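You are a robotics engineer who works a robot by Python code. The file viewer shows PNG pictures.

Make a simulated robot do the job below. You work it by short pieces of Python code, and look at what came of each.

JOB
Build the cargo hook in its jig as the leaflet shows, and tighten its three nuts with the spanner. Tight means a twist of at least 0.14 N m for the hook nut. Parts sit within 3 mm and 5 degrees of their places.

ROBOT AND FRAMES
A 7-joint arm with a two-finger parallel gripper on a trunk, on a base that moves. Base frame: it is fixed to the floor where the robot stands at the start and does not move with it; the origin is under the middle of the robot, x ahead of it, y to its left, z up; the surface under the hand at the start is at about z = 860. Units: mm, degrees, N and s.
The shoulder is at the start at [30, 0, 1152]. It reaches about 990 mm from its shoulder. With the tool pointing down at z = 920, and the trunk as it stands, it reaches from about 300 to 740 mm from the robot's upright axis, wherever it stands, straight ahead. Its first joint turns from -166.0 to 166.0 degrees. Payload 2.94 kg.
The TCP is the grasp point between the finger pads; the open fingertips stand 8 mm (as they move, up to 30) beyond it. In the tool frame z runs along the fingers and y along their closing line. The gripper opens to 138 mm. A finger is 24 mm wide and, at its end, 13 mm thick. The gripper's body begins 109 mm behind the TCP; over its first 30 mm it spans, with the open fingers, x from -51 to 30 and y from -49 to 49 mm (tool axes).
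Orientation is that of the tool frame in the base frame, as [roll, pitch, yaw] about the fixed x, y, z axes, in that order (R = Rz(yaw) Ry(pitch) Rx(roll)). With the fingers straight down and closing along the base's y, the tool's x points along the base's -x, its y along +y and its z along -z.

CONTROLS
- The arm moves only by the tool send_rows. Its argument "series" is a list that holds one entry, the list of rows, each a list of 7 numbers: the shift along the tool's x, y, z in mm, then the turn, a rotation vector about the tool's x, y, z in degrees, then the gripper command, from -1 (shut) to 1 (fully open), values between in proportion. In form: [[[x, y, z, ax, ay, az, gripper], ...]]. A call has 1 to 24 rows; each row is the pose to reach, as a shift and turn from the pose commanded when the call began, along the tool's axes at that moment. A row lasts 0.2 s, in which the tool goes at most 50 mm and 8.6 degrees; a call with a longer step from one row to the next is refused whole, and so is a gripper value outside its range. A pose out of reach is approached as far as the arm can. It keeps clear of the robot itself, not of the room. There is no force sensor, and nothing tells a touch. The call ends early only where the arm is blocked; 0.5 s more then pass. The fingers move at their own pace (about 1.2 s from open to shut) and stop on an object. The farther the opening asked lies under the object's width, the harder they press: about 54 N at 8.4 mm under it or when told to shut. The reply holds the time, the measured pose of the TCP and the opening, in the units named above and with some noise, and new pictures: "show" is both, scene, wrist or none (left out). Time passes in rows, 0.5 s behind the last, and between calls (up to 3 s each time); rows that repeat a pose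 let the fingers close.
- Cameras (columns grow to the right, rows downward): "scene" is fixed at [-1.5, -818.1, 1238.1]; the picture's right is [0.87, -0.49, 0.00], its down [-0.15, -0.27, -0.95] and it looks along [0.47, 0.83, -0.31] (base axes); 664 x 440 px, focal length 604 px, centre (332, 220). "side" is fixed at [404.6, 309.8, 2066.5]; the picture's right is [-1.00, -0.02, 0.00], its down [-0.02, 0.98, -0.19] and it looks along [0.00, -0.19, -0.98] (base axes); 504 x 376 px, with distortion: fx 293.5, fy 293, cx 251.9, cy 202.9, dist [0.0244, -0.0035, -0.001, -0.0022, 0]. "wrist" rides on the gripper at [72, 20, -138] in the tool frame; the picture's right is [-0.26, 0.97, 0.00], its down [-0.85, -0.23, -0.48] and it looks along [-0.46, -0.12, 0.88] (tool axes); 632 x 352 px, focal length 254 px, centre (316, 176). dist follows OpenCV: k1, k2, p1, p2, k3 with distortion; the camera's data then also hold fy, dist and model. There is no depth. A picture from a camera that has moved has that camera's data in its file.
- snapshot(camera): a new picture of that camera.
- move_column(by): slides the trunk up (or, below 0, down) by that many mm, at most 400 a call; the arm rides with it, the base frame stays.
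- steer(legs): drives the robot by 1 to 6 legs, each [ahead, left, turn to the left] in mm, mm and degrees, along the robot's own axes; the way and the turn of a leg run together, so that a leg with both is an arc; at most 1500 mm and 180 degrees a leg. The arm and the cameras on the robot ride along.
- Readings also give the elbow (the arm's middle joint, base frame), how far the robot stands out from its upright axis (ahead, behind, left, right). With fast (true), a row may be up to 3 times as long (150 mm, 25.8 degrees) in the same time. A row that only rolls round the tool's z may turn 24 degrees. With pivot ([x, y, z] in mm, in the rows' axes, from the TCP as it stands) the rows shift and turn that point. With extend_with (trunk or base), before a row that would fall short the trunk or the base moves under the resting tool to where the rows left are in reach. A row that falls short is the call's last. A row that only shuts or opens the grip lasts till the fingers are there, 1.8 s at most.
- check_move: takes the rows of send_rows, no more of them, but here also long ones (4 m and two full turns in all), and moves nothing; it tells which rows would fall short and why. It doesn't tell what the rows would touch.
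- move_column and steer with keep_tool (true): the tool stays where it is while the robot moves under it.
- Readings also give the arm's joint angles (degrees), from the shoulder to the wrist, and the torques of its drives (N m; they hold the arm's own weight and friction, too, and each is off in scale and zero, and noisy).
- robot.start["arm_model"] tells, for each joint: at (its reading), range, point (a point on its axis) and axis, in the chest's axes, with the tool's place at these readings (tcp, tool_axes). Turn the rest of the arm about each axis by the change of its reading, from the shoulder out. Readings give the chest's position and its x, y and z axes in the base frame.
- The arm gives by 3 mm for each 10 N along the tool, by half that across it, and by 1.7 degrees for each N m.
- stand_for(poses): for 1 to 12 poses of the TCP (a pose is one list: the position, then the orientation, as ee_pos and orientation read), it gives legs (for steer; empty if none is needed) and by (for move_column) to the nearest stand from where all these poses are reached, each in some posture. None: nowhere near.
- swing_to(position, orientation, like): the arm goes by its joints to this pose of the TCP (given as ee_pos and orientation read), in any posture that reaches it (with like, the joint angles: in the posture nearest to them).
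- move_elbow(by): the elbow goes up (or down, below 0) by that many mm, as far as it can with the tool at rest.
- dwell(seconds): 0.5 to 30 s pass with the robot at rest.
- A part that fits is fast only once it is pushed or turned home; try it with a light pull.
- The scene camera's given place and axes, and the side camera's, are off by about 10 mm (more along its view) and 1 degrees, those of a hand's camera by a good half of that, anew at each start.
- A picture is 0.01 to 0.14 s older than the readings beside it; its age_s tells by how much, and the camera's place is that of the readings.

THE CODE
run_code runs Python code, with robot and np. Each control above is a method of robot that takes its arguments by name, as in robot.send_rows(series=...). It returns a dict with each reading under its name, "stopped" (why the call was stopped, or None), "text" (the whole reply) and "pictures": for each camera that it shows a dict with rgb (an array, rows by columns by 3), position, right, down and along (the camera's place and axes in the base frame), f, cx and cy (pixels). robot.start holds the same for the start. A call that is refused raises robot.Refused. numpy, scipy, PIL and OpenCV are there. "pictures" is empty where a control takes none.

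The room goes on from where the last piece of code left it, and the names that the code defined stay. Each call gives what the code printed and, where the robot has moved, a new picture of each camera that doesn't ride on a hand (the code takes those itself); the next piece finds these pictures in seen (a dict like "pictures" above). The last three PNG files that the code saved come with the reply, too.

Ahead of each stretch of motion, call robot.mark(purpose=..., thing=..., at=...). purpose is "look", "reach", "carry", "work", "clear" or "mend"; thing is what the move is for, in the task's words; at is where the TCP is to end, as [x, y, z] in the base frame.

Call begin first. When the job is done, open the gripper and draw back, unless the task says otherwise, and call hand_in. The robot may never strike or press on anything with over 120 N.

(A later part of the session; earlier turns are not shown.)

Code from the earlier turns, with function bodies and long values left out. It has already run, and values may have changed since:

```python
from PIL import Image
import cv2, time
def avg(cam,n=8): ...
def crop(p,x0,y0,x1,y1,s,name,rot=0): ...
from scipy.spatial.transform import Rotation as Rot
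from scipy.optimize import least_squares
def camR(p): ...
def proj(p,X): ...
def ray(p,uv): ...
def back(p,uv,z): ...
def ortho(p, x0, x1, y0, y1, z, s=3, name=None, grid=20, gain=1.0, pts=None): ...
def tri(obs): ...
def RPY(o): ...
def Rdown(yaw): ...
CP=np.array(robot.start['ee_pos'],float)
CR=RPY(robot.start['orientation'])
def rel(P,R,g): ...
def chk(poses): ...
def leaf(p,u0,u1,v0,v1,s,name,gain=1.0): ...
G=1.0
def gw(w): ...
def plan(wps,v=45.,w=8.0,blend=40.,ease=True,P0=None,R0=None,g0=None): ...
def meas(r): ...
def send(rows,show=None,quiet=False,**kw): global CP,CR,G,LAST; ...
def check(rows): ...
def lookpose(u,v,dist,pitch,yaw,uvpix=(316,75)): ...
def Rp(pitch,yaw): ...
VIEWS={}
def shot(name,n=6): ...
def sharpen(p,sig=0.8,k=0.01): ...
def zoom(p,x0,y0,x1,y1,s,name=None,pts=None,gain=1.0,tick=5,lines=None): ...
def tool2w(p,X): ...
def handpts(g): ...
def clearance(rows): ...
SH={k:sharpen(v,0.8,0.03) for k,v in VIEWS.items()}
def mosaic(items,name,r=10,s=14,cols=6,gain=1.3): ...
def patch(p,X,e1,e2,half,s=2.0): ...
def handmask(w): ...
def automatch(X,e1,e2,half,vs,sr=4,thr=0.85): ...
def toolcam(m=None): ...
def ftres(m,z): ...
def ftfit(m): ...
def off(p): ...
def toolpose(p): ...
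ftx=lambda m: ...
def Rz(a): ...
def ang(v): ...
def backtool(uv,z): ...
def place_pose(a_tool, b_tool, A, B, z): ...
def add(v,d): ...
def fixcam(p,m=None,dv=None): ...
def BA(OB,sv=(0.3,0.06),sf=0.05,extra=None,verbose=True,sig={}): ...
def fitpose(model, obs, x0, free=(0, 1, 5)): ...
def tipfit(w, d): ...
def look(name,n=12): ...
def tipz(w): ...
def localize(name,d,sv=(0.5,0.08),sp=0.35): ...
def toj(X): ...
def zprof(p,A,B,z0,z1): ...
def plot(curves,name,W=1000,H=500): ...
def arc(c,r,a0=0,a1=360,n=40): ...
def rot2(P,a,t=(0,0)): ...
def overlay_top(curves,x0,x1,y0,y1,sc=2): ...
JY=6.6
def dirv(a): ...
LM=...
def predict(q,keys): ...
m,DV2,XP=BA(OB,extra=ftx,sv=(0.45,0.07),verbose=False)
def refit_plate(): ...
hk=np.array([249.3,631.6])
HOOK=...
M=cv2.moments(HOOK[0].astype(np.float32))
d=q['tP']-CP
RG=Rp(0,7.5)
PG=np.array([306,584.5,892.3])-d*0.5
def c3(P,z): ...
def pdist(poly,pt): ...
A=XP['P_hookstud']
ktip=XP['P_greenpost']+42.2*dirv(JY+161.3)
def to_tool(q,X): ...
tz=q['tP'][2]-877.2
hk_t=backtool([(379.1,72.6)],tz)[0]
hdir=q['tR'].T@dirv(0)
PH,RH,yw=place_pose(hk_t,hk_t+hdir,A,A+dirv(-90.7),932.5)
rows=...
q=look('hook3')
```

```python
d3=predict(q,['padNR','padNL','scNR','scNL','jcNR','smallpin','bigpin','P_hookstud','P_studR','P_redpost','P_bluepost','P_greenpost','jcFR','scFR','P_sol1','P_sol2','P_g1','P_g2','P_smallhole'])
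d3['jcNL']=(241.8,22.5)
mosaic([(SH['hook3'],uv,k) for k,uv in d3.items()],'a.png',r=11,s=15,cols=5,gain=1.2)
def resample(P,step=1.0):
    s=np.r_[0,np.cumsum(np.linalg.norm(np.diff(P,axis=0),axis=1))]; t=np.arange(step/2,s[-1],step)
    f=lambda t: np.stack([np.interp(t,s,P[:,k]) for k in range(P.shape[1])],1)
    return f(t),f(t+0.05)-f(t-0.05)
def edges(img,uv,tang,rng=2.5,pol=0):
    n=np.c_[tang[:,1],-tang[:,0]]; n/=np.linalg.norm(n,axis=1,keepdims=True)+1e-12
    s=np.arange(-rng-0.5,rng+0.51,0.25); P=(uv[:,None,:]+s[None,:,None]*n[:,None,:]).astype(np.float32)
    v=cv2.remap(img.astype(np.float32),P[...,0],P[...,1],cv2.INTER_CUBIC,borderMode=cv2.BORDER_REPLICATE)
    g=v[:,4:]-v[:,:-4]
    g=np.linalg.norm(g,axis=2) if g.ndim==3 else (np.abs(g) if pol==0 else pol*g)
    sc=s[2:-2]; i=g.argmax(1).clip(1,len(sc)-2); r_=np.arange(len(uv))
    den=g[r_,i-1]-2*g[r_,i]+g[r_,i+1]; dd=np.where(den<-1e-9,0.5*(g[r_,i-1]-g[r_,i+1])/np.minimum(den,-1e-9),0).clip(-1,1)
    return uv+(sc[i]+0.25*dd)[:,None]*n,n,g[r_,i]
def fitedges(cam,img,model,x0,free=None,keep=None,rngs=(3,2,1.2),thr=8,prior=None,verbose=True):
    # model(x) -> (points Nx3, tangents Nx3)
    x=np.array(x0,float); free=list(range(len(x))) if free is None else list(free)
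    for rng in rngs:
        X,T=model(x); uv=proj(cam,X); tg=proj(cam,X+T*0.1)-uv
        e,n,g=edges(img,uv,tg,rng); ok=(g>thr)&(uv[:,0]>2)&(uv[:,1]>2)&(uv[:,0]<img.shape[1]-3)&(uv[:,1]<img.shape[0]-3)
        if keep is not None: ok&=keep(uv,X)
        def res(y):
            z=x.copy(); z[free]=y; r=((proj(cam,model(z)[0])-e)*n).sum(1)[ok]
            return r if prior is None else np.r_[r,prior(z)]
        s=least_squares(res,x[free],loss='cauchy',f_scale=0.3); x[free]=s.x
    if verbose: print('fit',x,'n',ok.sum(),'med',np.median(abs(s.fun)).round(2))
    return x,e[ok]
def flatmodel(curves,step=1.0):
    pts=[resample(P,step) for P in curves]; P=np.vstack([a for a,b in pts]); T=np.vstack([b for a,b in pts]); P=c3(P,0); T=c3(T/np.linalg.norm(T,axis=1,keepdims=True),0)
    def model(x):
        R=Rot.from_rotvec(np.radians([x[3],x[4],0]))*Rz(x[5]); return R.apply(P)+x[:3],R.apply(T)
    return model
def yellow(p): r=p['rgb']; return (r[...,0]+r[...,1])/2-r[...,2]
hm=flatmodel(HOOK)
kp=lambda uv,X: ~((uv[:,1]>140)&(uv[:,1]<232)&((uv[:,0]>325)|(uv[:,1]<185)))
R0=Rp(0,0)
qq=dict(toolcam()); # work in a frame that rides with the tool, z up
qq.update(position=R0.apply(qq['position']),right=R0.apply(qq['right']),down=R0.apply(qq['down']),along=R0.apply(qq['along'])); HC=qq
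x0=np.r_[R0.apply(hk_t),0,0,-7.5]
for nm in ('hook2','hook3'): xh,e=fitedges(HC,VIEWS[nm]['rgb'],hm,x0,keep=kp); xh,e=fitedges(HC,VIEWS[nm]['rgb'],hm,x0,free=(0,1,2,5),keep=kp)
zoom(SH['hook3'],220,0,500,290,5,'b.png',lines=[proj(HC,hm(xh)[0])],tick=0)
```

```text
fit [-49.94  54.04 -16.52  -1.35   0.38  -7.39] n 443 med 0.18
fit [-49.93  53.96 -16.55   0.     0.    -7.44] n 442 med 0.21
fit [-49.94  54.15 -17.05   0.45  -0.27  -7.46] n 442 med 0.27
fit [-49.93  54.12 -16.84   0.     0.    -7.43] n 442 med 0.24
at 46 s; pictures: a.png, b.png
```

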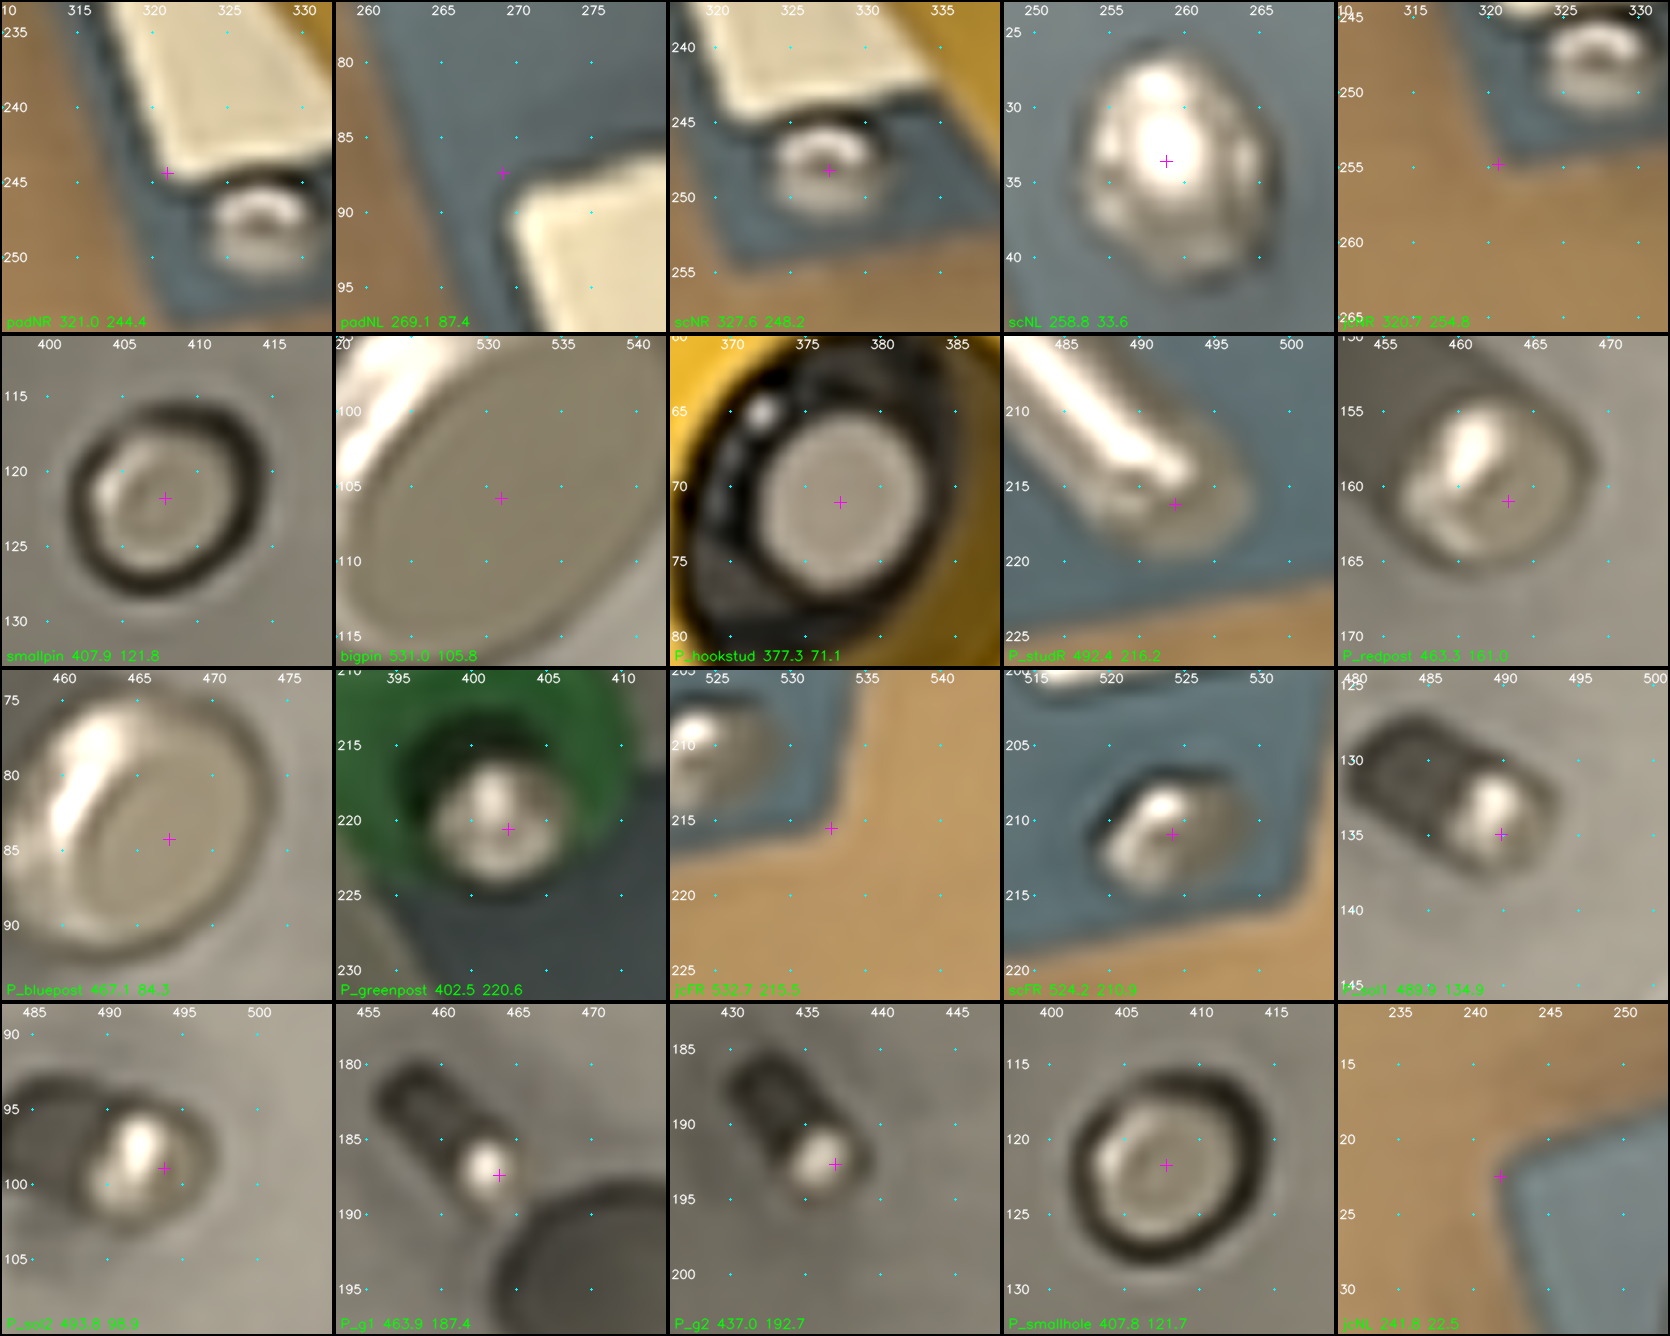

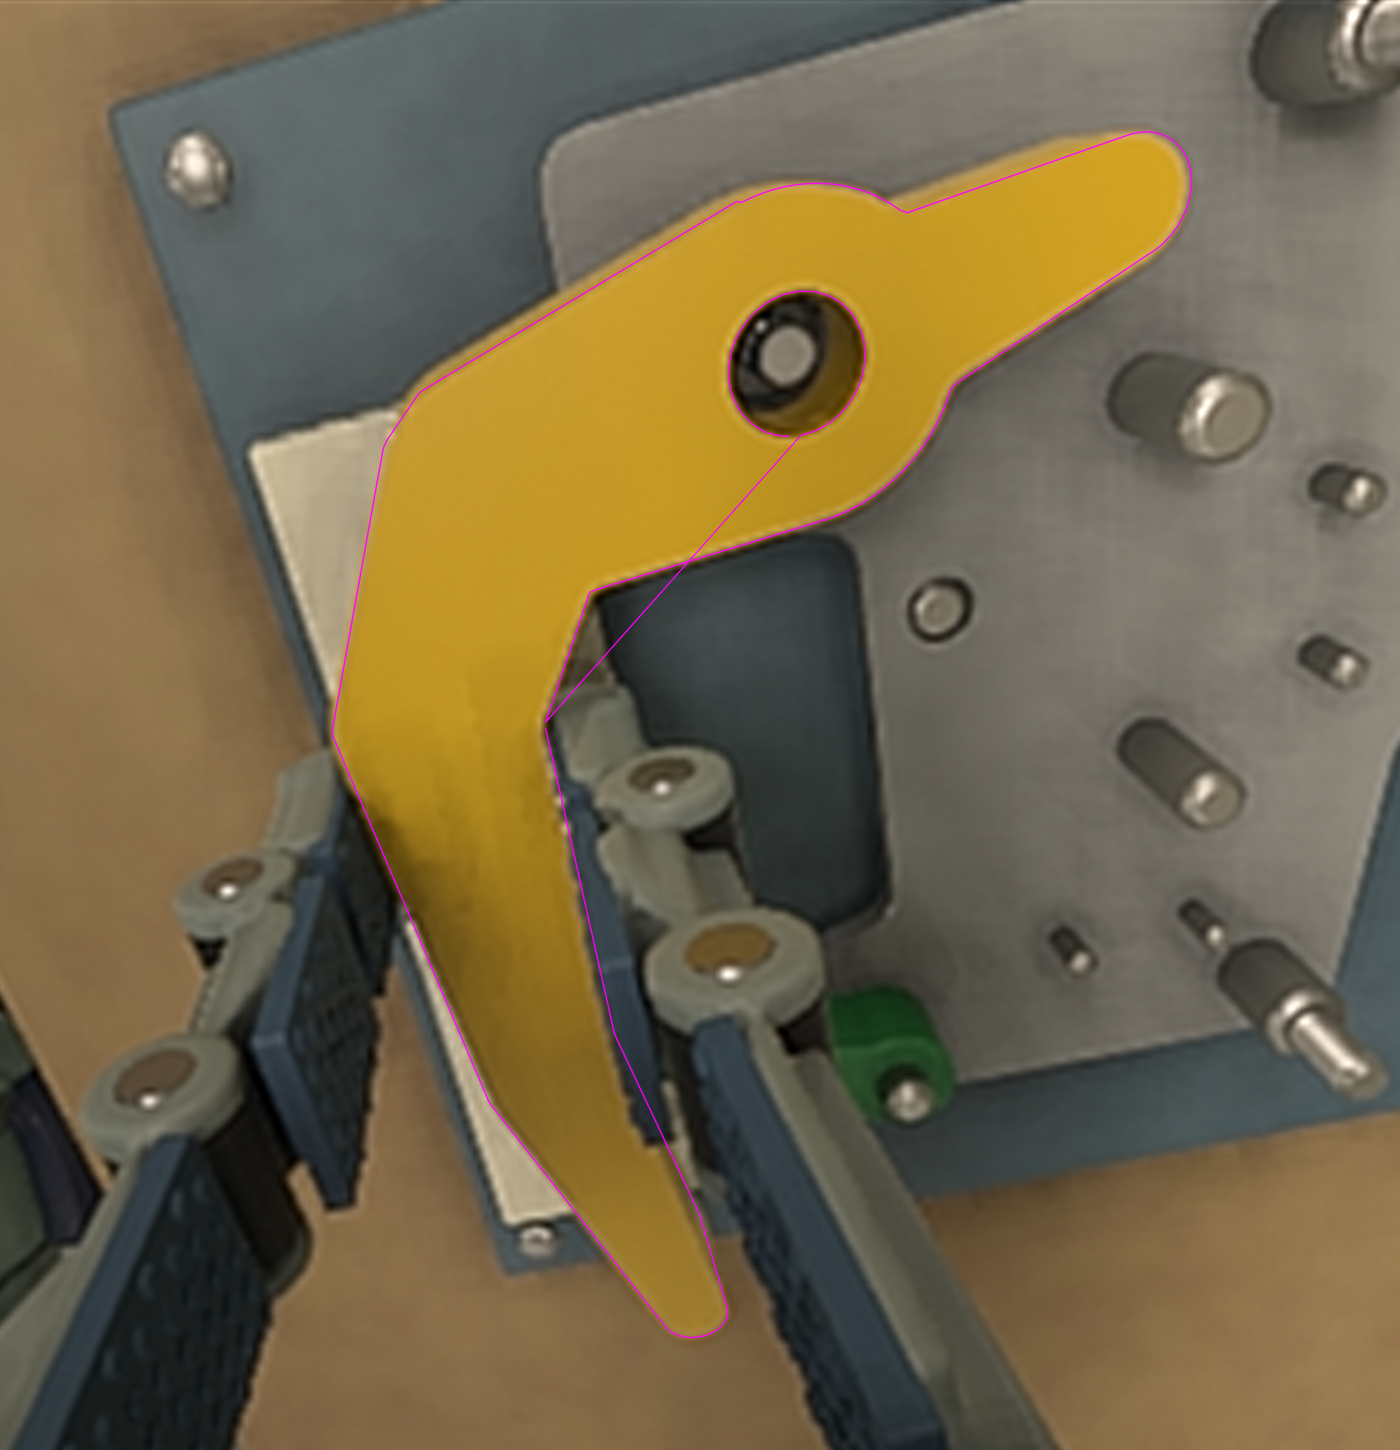

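```python
d3={'padNR':(321.4,245.0),'padNL':(269.5,88.7),'scNR':(327.4,248.3),'scNL':(259.5,34.2),'jcNR':(321.0,255.0),'smallpin':(407.9,122.0),'bigpin':(531.0,106.0),'P_hookstud':(377.4,71.2),'P_studR':(492.8,216.2),'P_redpost':(463.6,161.2),'P_bluepost':(467.0,84.4),'P_greenpost':(402.2,220.8),'jcFR':(532.8,215.7),'scFR':(524.3,211.0),'P_sol1':(490.2,135.0),'P_sol2':(493.5,99.0),'P_g2':(436.8,192.8),'P_smallhole':(407.9,121.9)}
add('hook3',{**d3,'jcNL':(241.4,21.8)})
q=localize('hook3',d3)
def h2w(q,X): return q['tP']+q['tR']@R0.inv().apply(X)
hole=h2w(q,xh[:3]); hdir=q['tR']@R0.inv().apply(dirv(xh[5])); print(hole-A,ang(hdir),q['tP'])
da=-90.75-ang(hdir); tP=q['tP']
newtP=np.r_[A[:2],0]+Rz(da).apply(np.r_[(tP-hole)[:2],0]); corr=np.r_[(newtP-tP)[:2],0]; print(corr,da)
PH=CP+corr; RH=Rz(da)*CR
robot.mark(purpose='carry',thing='hook',at=[PH[0],PH[1],911])
r=send([(np.r_[PH[:2],z],RH,G) for z in (932,931,929,927,924,921,917,914,912,910.5)])
q=look('hook4',8)
zoom(q,160,0,620,320,4,'a.png',pts=proj(q,[XP[k] for k in LM]),tick=20,gain=1.1)
zoom(avg('scene',3),150,190,345,295,8,'b.png',tick=0)
```

```text
dv [-0.16  0.26  0.13  0.06 -0.01 -0.04] res {'padNR': [-0.1, -0.4], 'padNL': [-0.1, -0.9], 'scNR': [0.4, 0.1], 'scNL': [-0.4, -0.1], 'jcNR': [-0.1, 0.0], 'smallpin': [0.1, 0.0], 'bigpin': [-0.1, -0.0], 'P_hookstud': [0.0, 0.2], 'P_studR': [-0.3, 0.1], 'P_redpost': [-0.3, -0.0], 'P_bluepost': [0.1, 0.2], 'P_greenpost': [0.5, -0.1], 'jcFR': [0.1, -0.1], 'scFR': [0.0, 0.0], 'P_sol1': [-0.3, 0.1], 'P_sol2': [0.3, 0.2], 'P_g2': [0.3, 0.0], 'P_smallhole': [-0.0, 0.0]} 
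 tool-cmd [ 0.54 -0.45  0.75] [-0.05  0.24  0.09]
[ 0.67 -0.78  1.86] -90.54162212858112 [264.06 129.36 933.25]
[-0.87  0.95  0.  ] -0.20837787141887532
t 47.9 cmd [262.65 130.76 910.5 ] err [ 0.55 -0.86  3.  ] rot err [-0.1  -0.01 -0.09] w 27.3 
  q [-25.0, 11.8, 4.5, 146.7, -2.7, 21.5, 115.4] tq [-0.17, -10.82, -0.37, -4.35, 0.16, -0.47, -0.06] chest [0.3, 0.9, 1152.1]
at 48 s; pictures: scene, side, a.png, b.png
```

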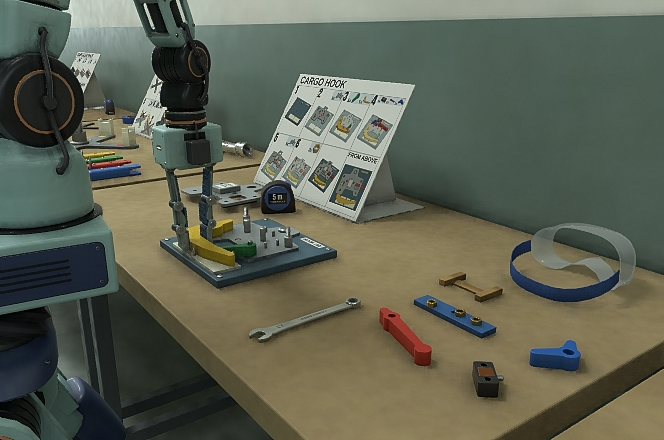

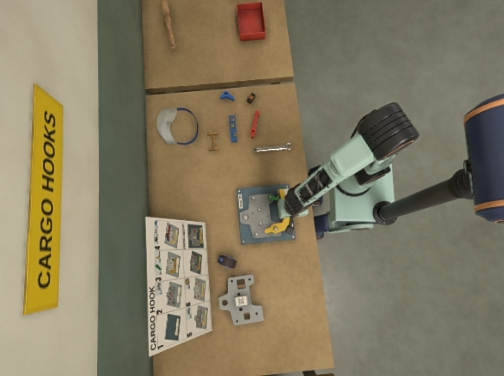

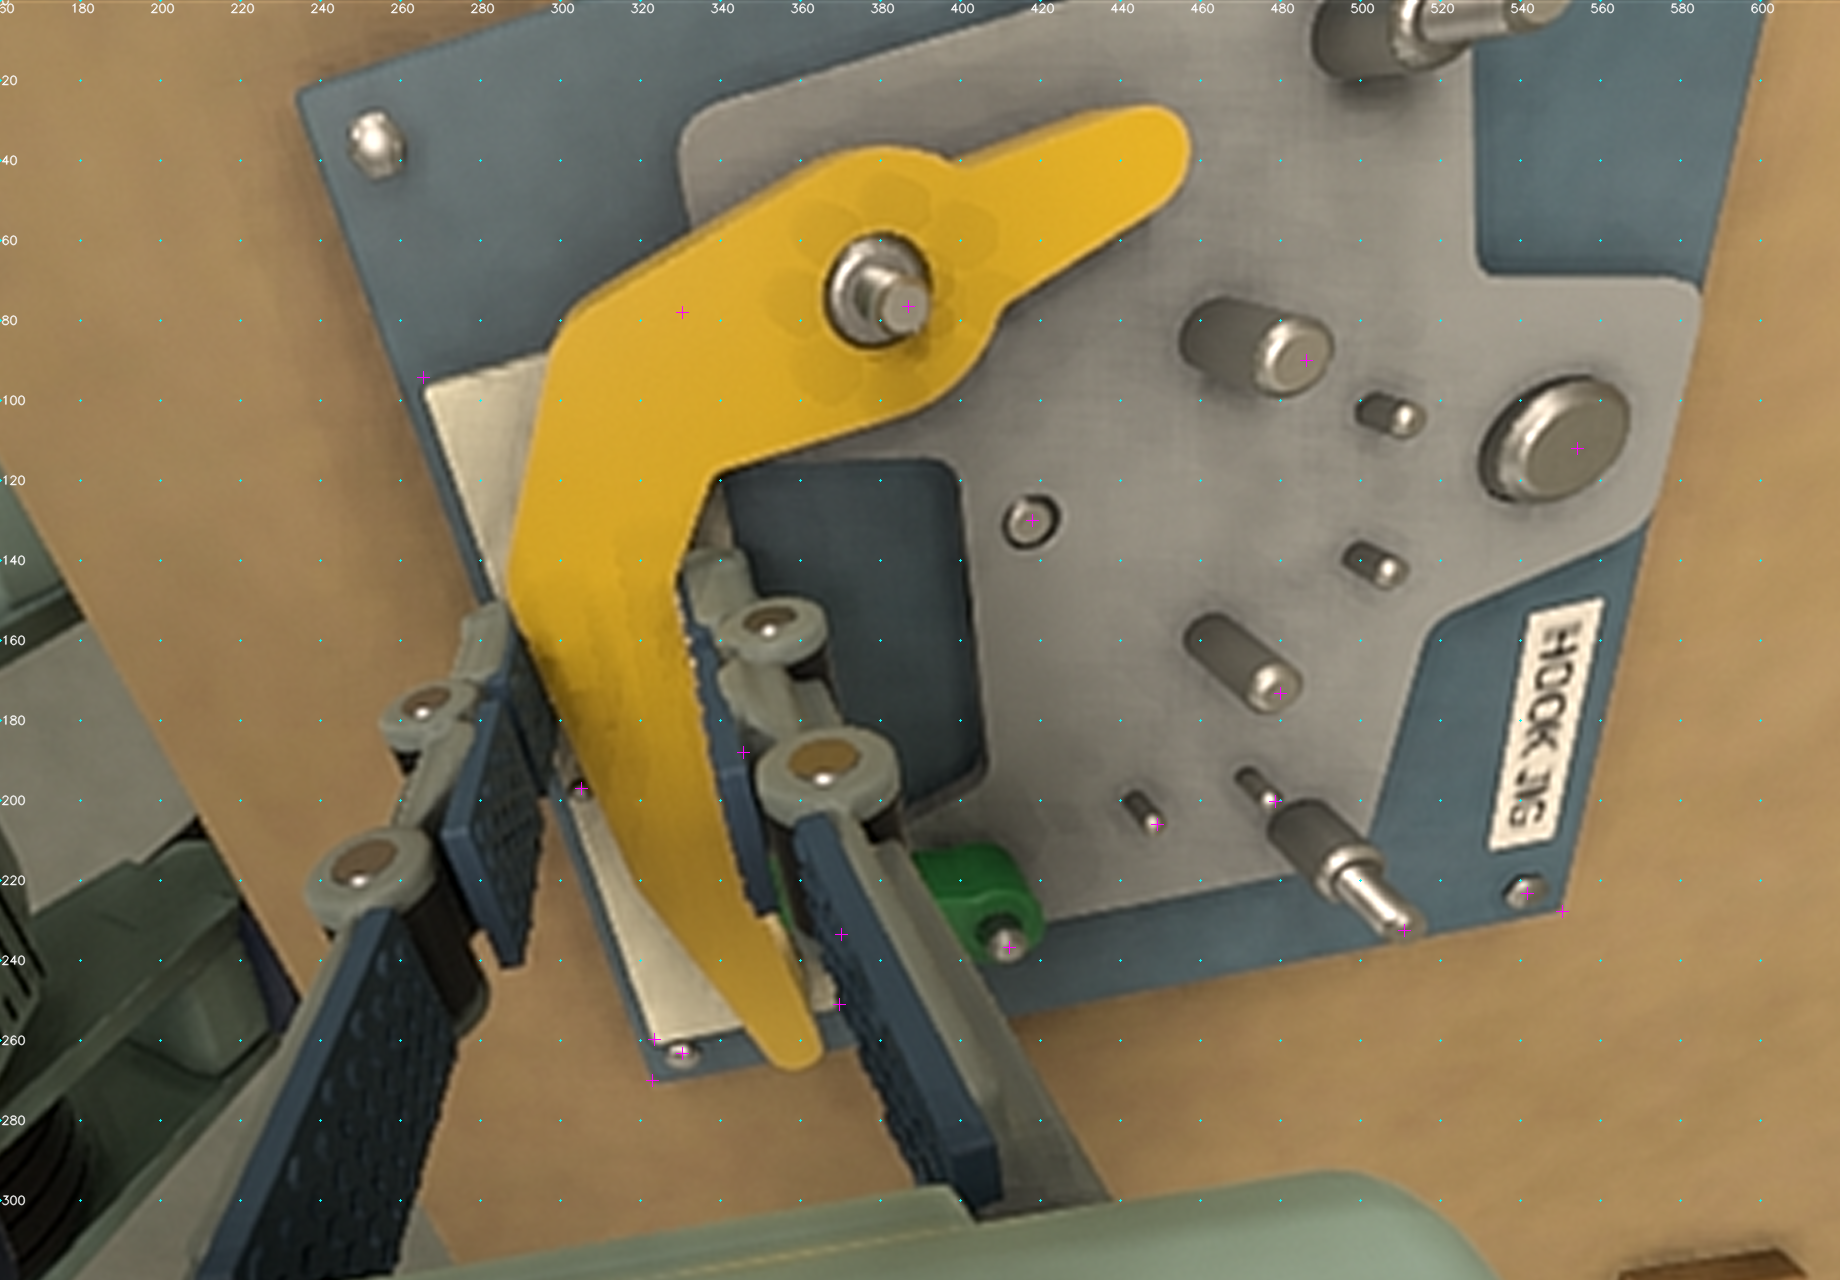

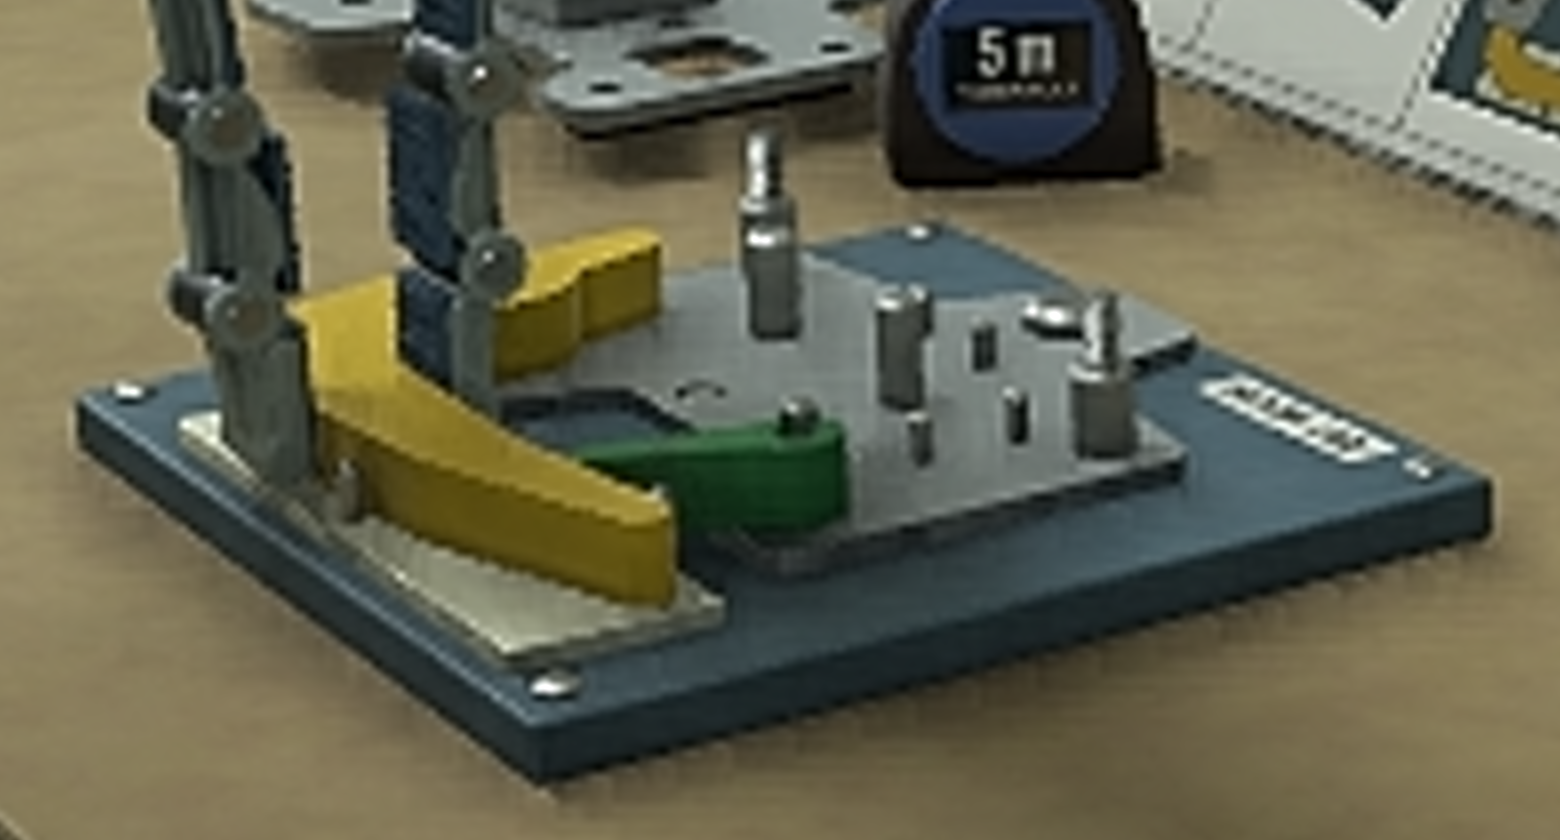

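```python
sc_=(XP['solh1']+XP['solh2'])/2; sa=ang(XP['solh1']-XP['solh2']); print(sc_,sa)
yS=sa+90-360
PA=np.r_[sc_[:2],935.]
rows=plan([(CP+[3,0,52],CR,gw(38)),((385,-10,975),Rp(0,-125),gw(50)),((425,-230,970),Rp(0,-180),gw(60)),(PA+[0,25,20],Rp(0,yS+4),gw(60)),(PA,Rp(0,yS),gw(60))],g0=gw(38),blend=35,w=8)
print(len(rows),check(rows))
PP=np.r_[(XP['P_sol1']+XP['P_sol2'])[:2]/2,911.]
seq=[a for a in rows[3::4]]+[rows[-1],(PA-[0,0,43],Rp(0,yS),1),(PA+[0,0,20],Rp(0,yS),1),((430,-200,965),Rp(0,-140),1),((420,0,965),Rp(0,-60),1),(PP+[0,0,40],Rp(0,6.6),1),(PP,Rp(0,6.6),1)]
print(robot.check_move(series=[[rel(*a) for a in seq]])['text'])
```

```text
[ 420.01 -397.34  877.42] 56.42004517442211
19 every row is in reach
every row is in reach
at 48 s; pictures: scene, side
```

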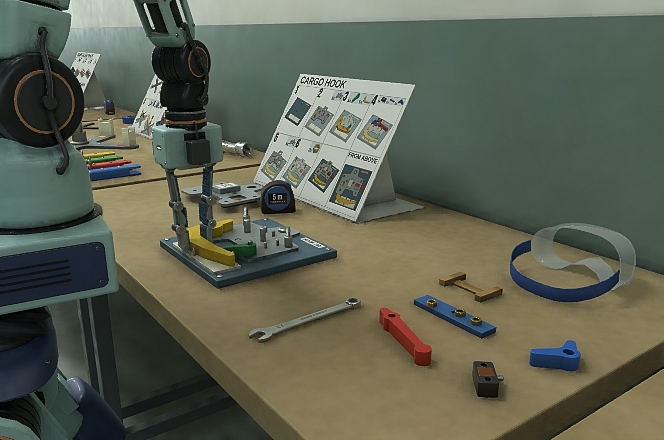

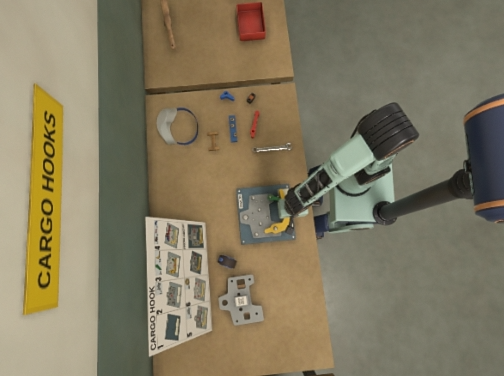

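```python
robot.mark(purpose='clear',thing='hook',at=(CP+[0,0,50]).tolist())
r=send([(CP,CR,gw(38))])
robot.mark(purpose='reach',thing='solenoid',at=[sc_[0],sc_[1],892])
r=send(rows)
q=look('sol1')
zoom(q,100,0,560,320,4,'a.png',pts=proj(q,[XP[k] for k in ['solh1','solh2','bluehole','redhole','nut1','nut2','nut3']]),tick=20,gain=1.2)
ortho(q,385,455,-432,-362,877.4,14,'b.png',grid=5,gain=2)
zoom(avg('scene',3),150,190,345,295,8,'c.png',tick=0)
```

```text
t 48.6 cmd [262.65 130.76 910.5 ] err [ 0.75 -0.86  1.2 ] rot err [-0.    0.   -0.09] w 37.9 
  q [-25.0, 12.2, 4.4, 146.7, -2.7, 21.1, 115.5] tq [-0.78, -9.71, -0.51, -3.29, -0.01, -0.09, 0.06] chest [0.1, 0.8, 1152.1]
t 52.8 cmd [ 420.01 -397.34  935.  ] err [-0.41 -0.76  0.7 ] rot err [0.33 0.14 0.08] w 60.1 
  q [26.0, 44.9, -29.4, 87.3, 25.2, 54.7, 150.5] tq [-0.74, -19.87, -4.02, -6.12, 0.0, -0.05, -0.02] chest [0.2, 0.9, 1151.6]
at 53 s; pictures: scene, side, a.png, b.png, c.png
```

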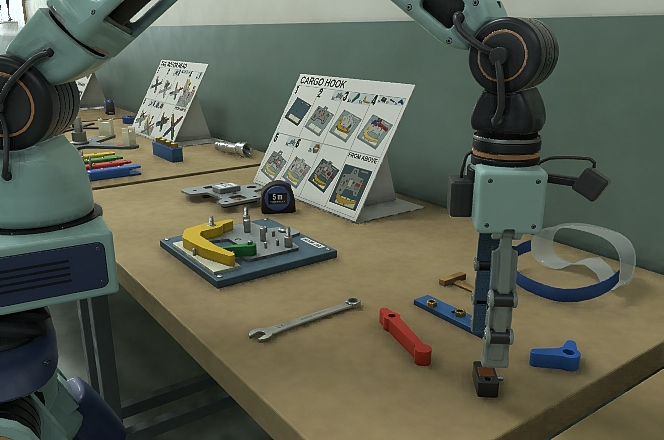

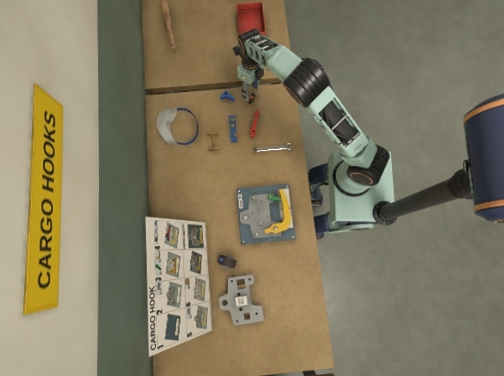

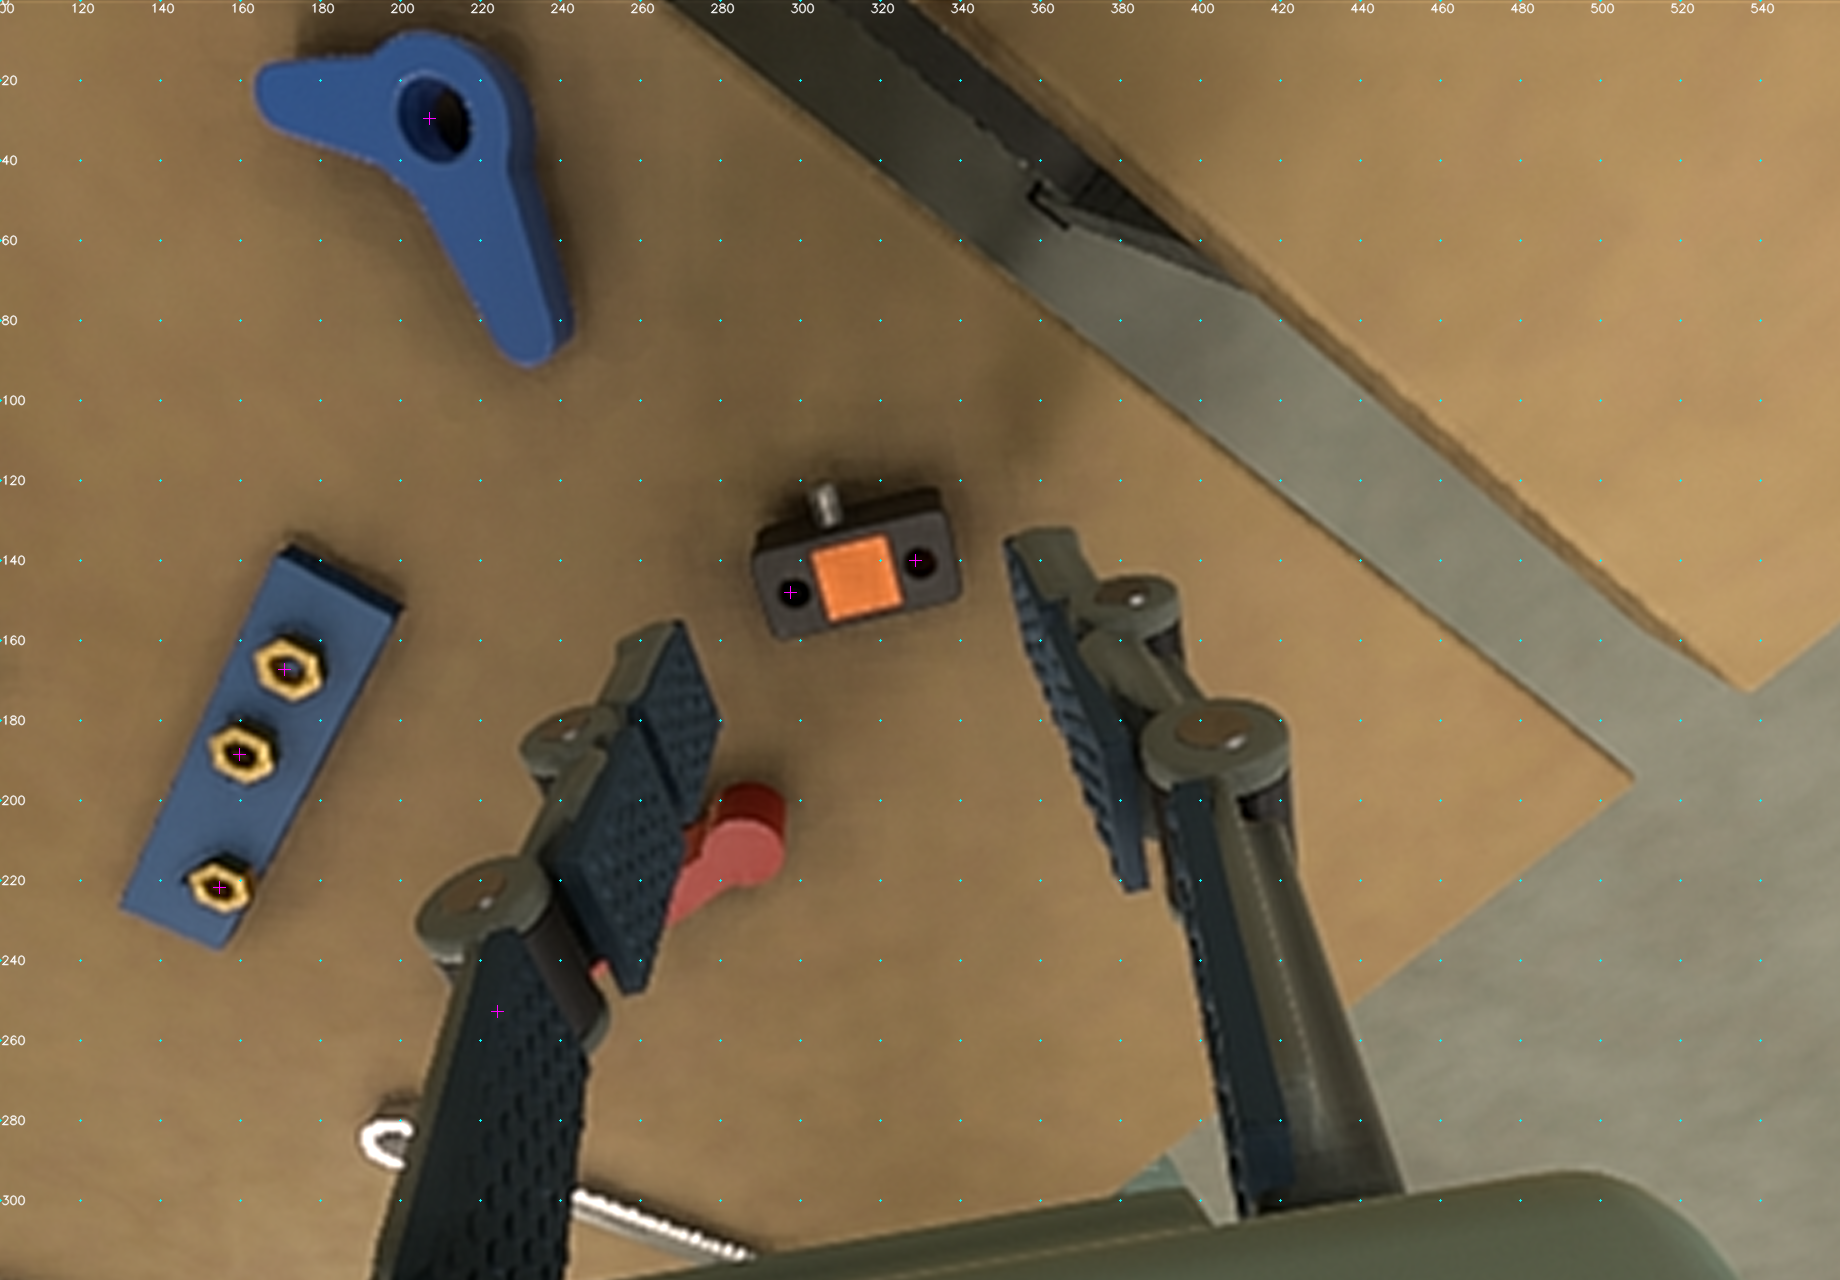

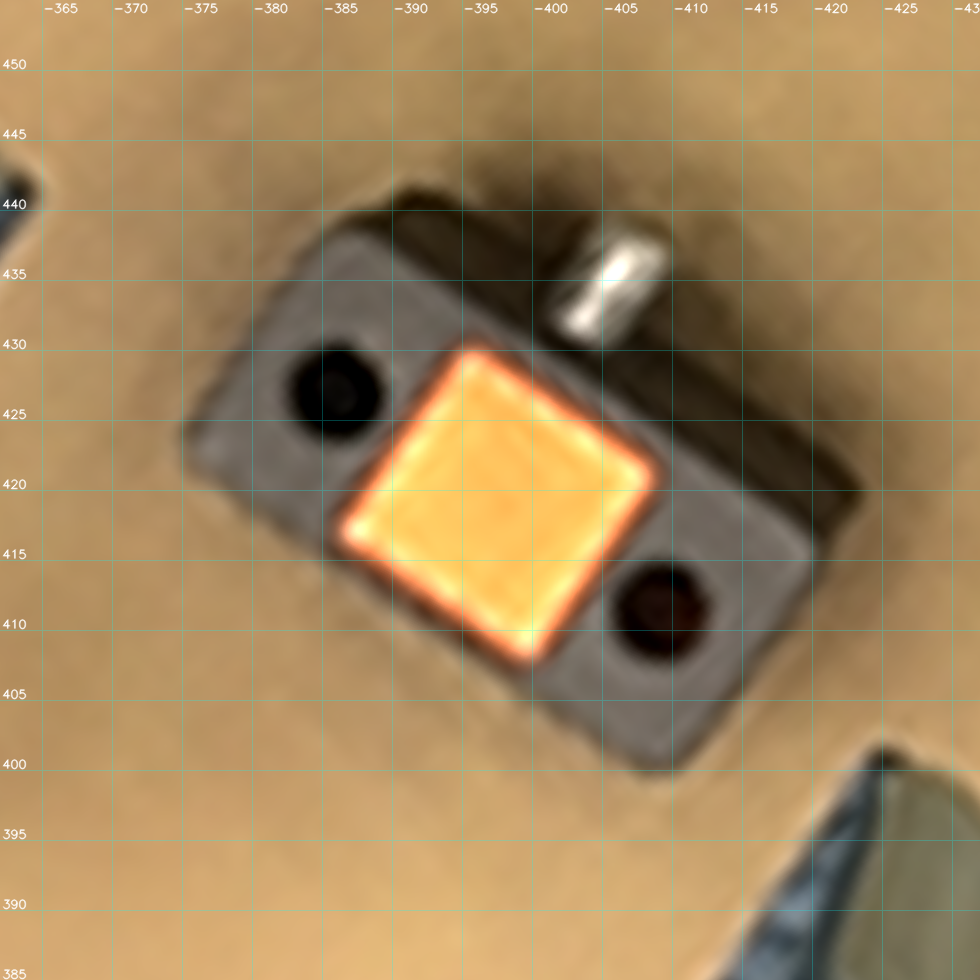

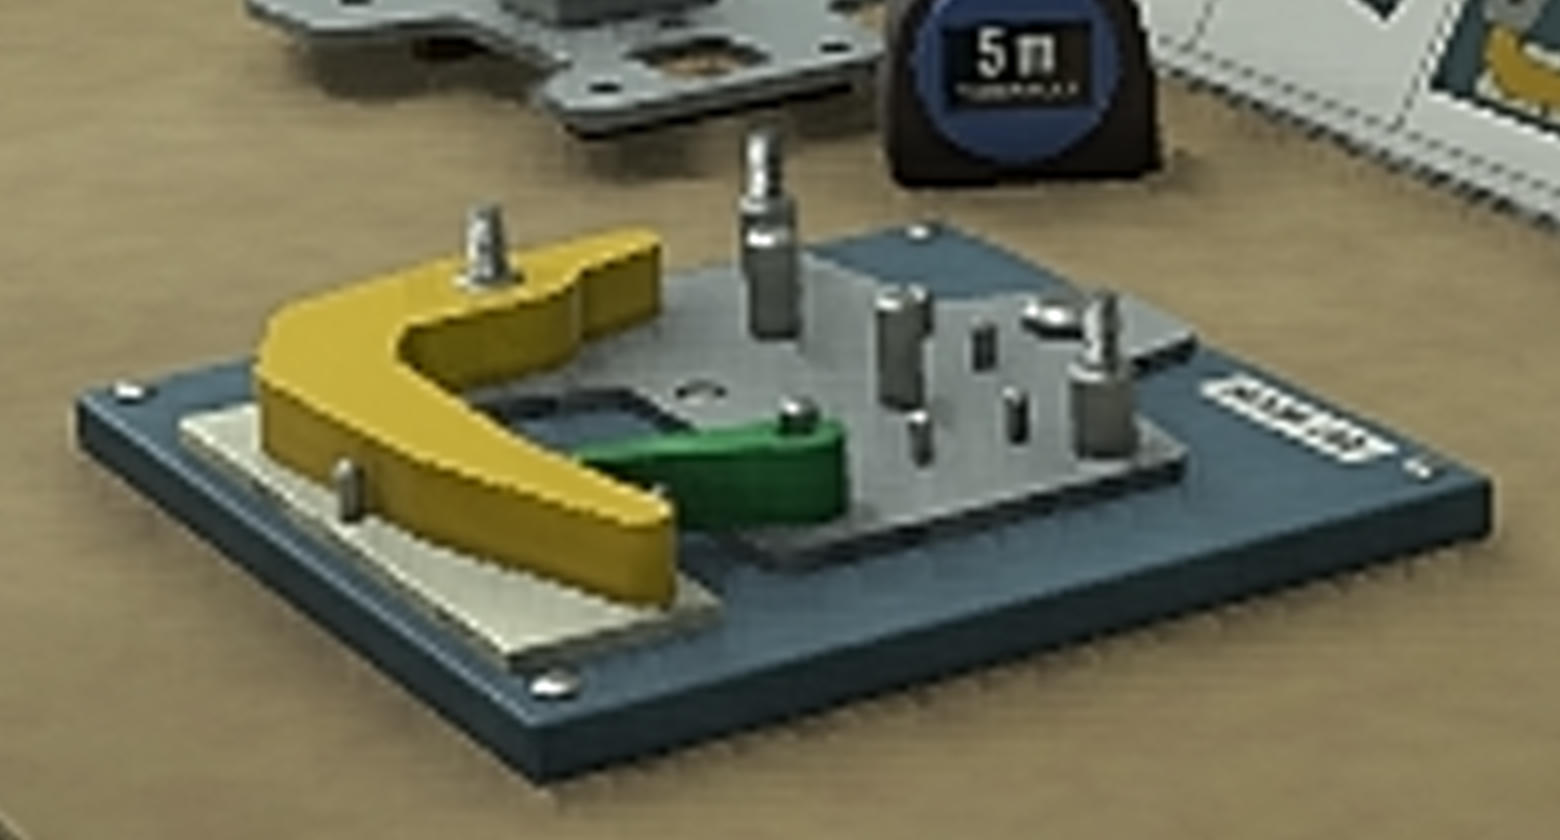

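```python
ortho(q,485,570,-440,-370,877.4,12,'b.png',grid=5,gain=1.6)
d=q['tP']-CP; print(d)
RG=Rp(0,56.2+90-360); PG=np.array([419.2,-397.55,892.5])-d*[0.8,0.8,0.5]
robot.mark(purpose='reach',thing='solenoid',at=PG.tolist())
r=send(plan([(PG,RG,gw(54))],v=18)+[(PG,RG,gw(54)),(PG,RG,gw(30))])
q=look('sol2',10)
zoom(q,250,110,390,220,10,'a.png',tick=5,gain=2)
```

```text
[-0.52 -0.65  0.12]
t 54.8 cmd [ 419.62 -397.03  892.44] err [1.08 0.23 0.96] rot err [0.06 0.08 0.  ] w 43.6 
  q [26.8, 48.6, -27.9, 88.4, 27.4, 50.0, 149.3] tq [-0.57, -19.9, -3.88, -5.82, 0.02, 0.02, 0.05] chest [0.2, 0.9, 1151.6]
at 55 s; pictures: scene, side, b.png, a.png
```

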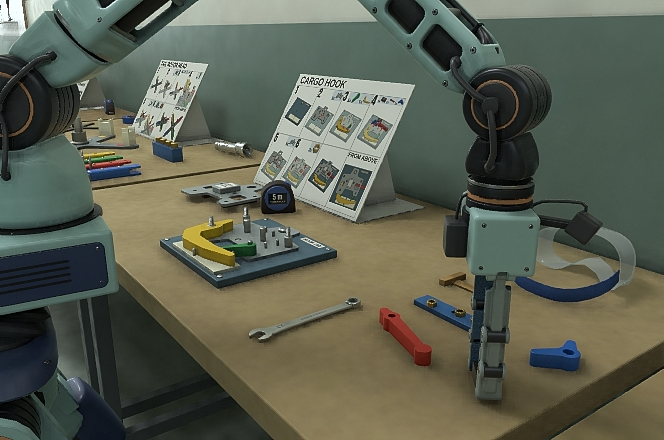

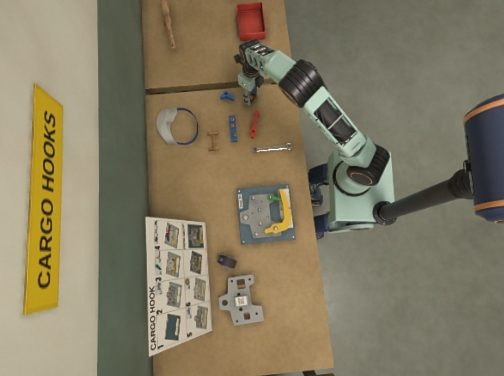

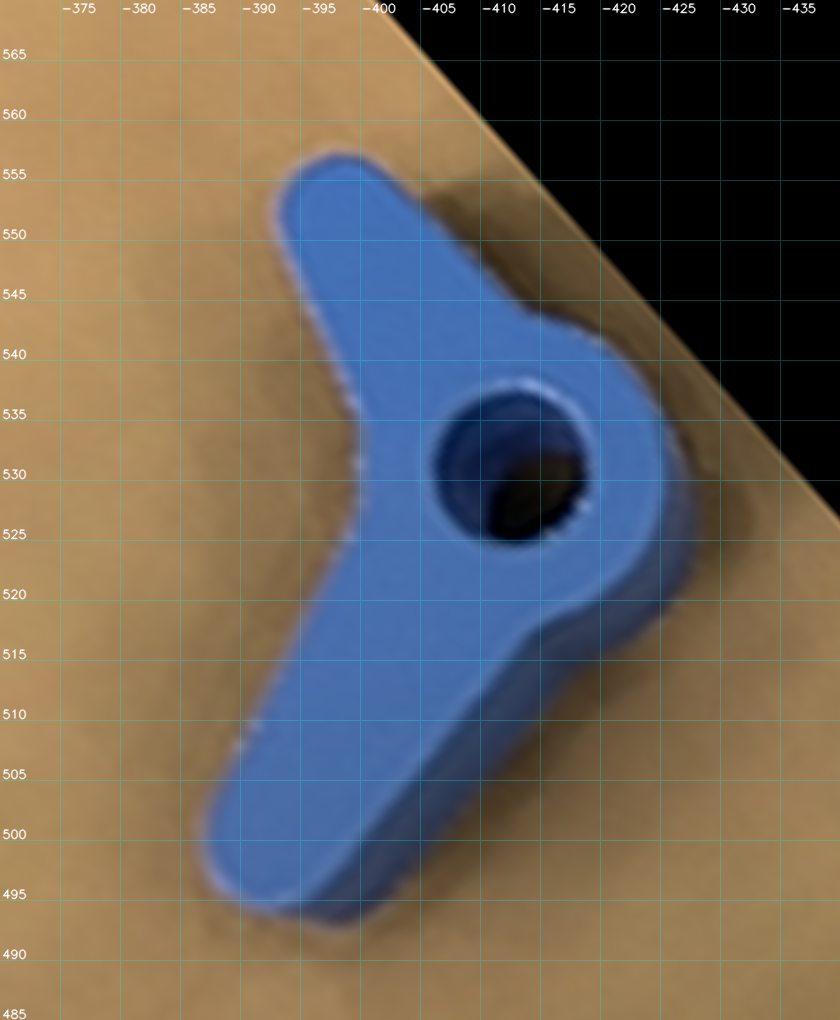

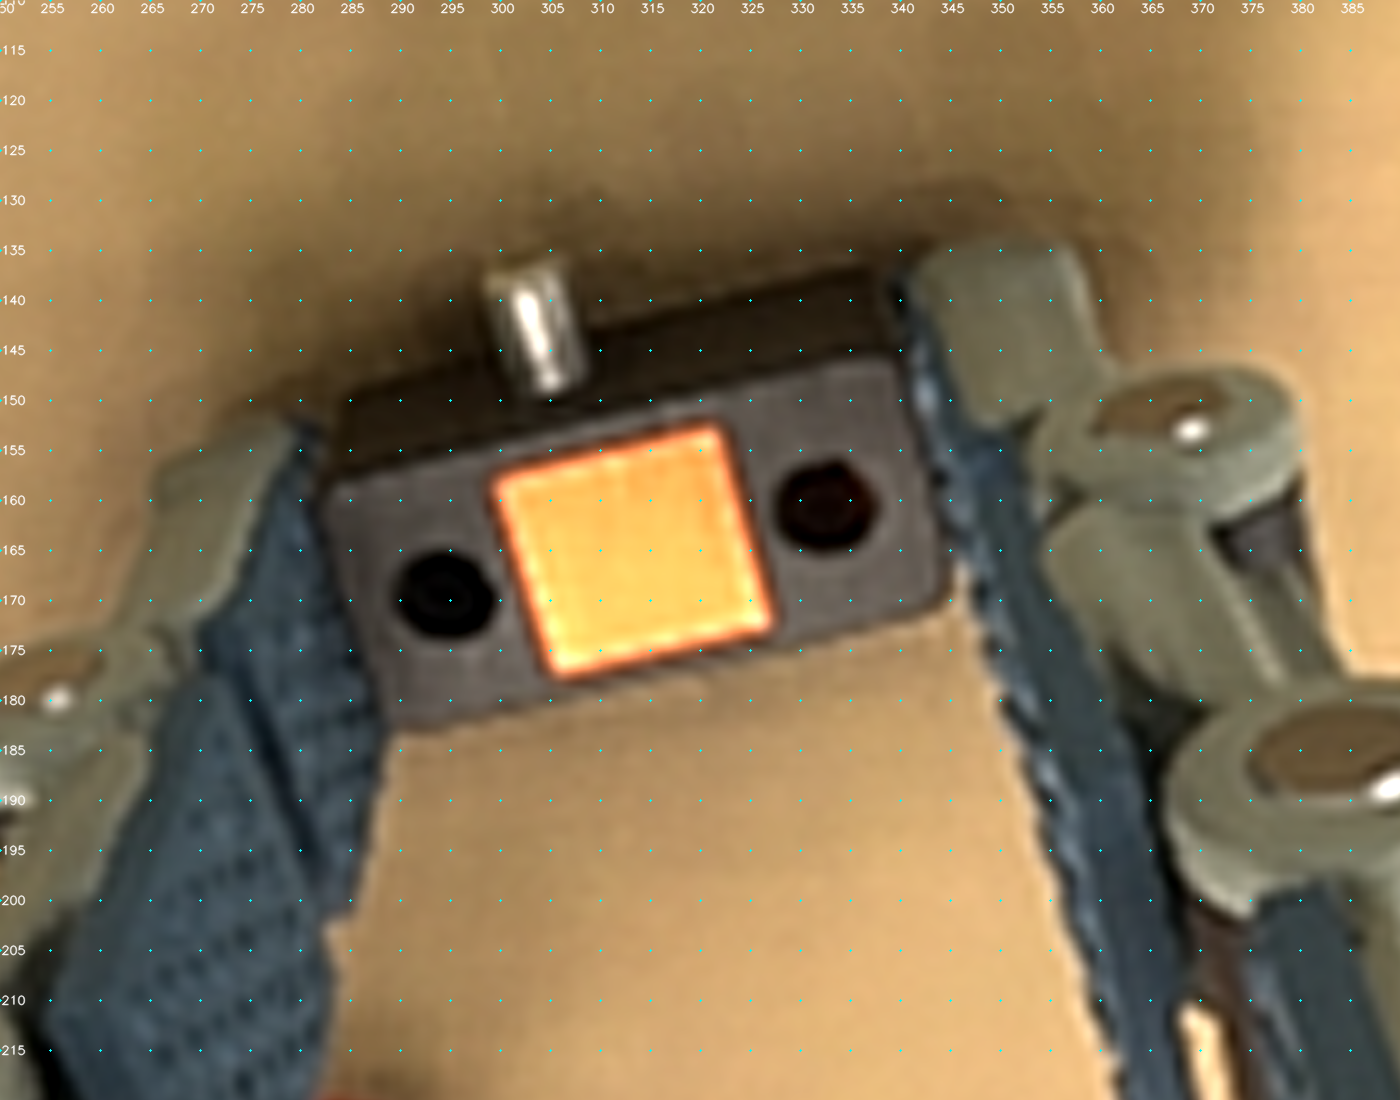

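```python
tz=q['tP'][2]-877.4; print(q['tP'])
a_t,b_t=backtool([(294.4,169.5),(332.6,160.6)],tz); print(a_t,b_t,np.linalg.norm(a_t-b_t))
A=(XP['P_sol1']+XP['P_sol2'])/2; print(A,ang(XP['P_sol2']-XP['P_sol1']))
PH,RH,yw=place_pose((a_t+b_t)/2,b_t,A,A+dirv(95.8),925.); print(PH,yw)
rows=plan([(CP+[0,0,40],CR,G),((430,-230,958),Rp(0,-145),G),((418,-30,962),Rp(0,-60),G),(PH+[0,-12,36],RH,G),(PH,RH,G)],v=45,w=8.3,blend=30)
print(len(rows),check(rows))
```

```text
[ 419.53 -396.91  892.79]
[  1.03 -14.24  15.39] [ 0.88 13.94 15.39] 28.181589241420934
[401.33 137.97 890.48] 94.91484101883258
[402.26 138.22 925.  ] 6.1054414179285175
30 would fall short: row 19, 20, 21, 22, 23, 24 (row 19: joint 6, 7 at its end (1 is at the shoulder); short by 17.0 mm and 156.0 degrees; another posture of the arm reaches the last pose; with extend_with the robot looks for a place from which the rows are in reach)
at 55 s; pictures: scene, side
```

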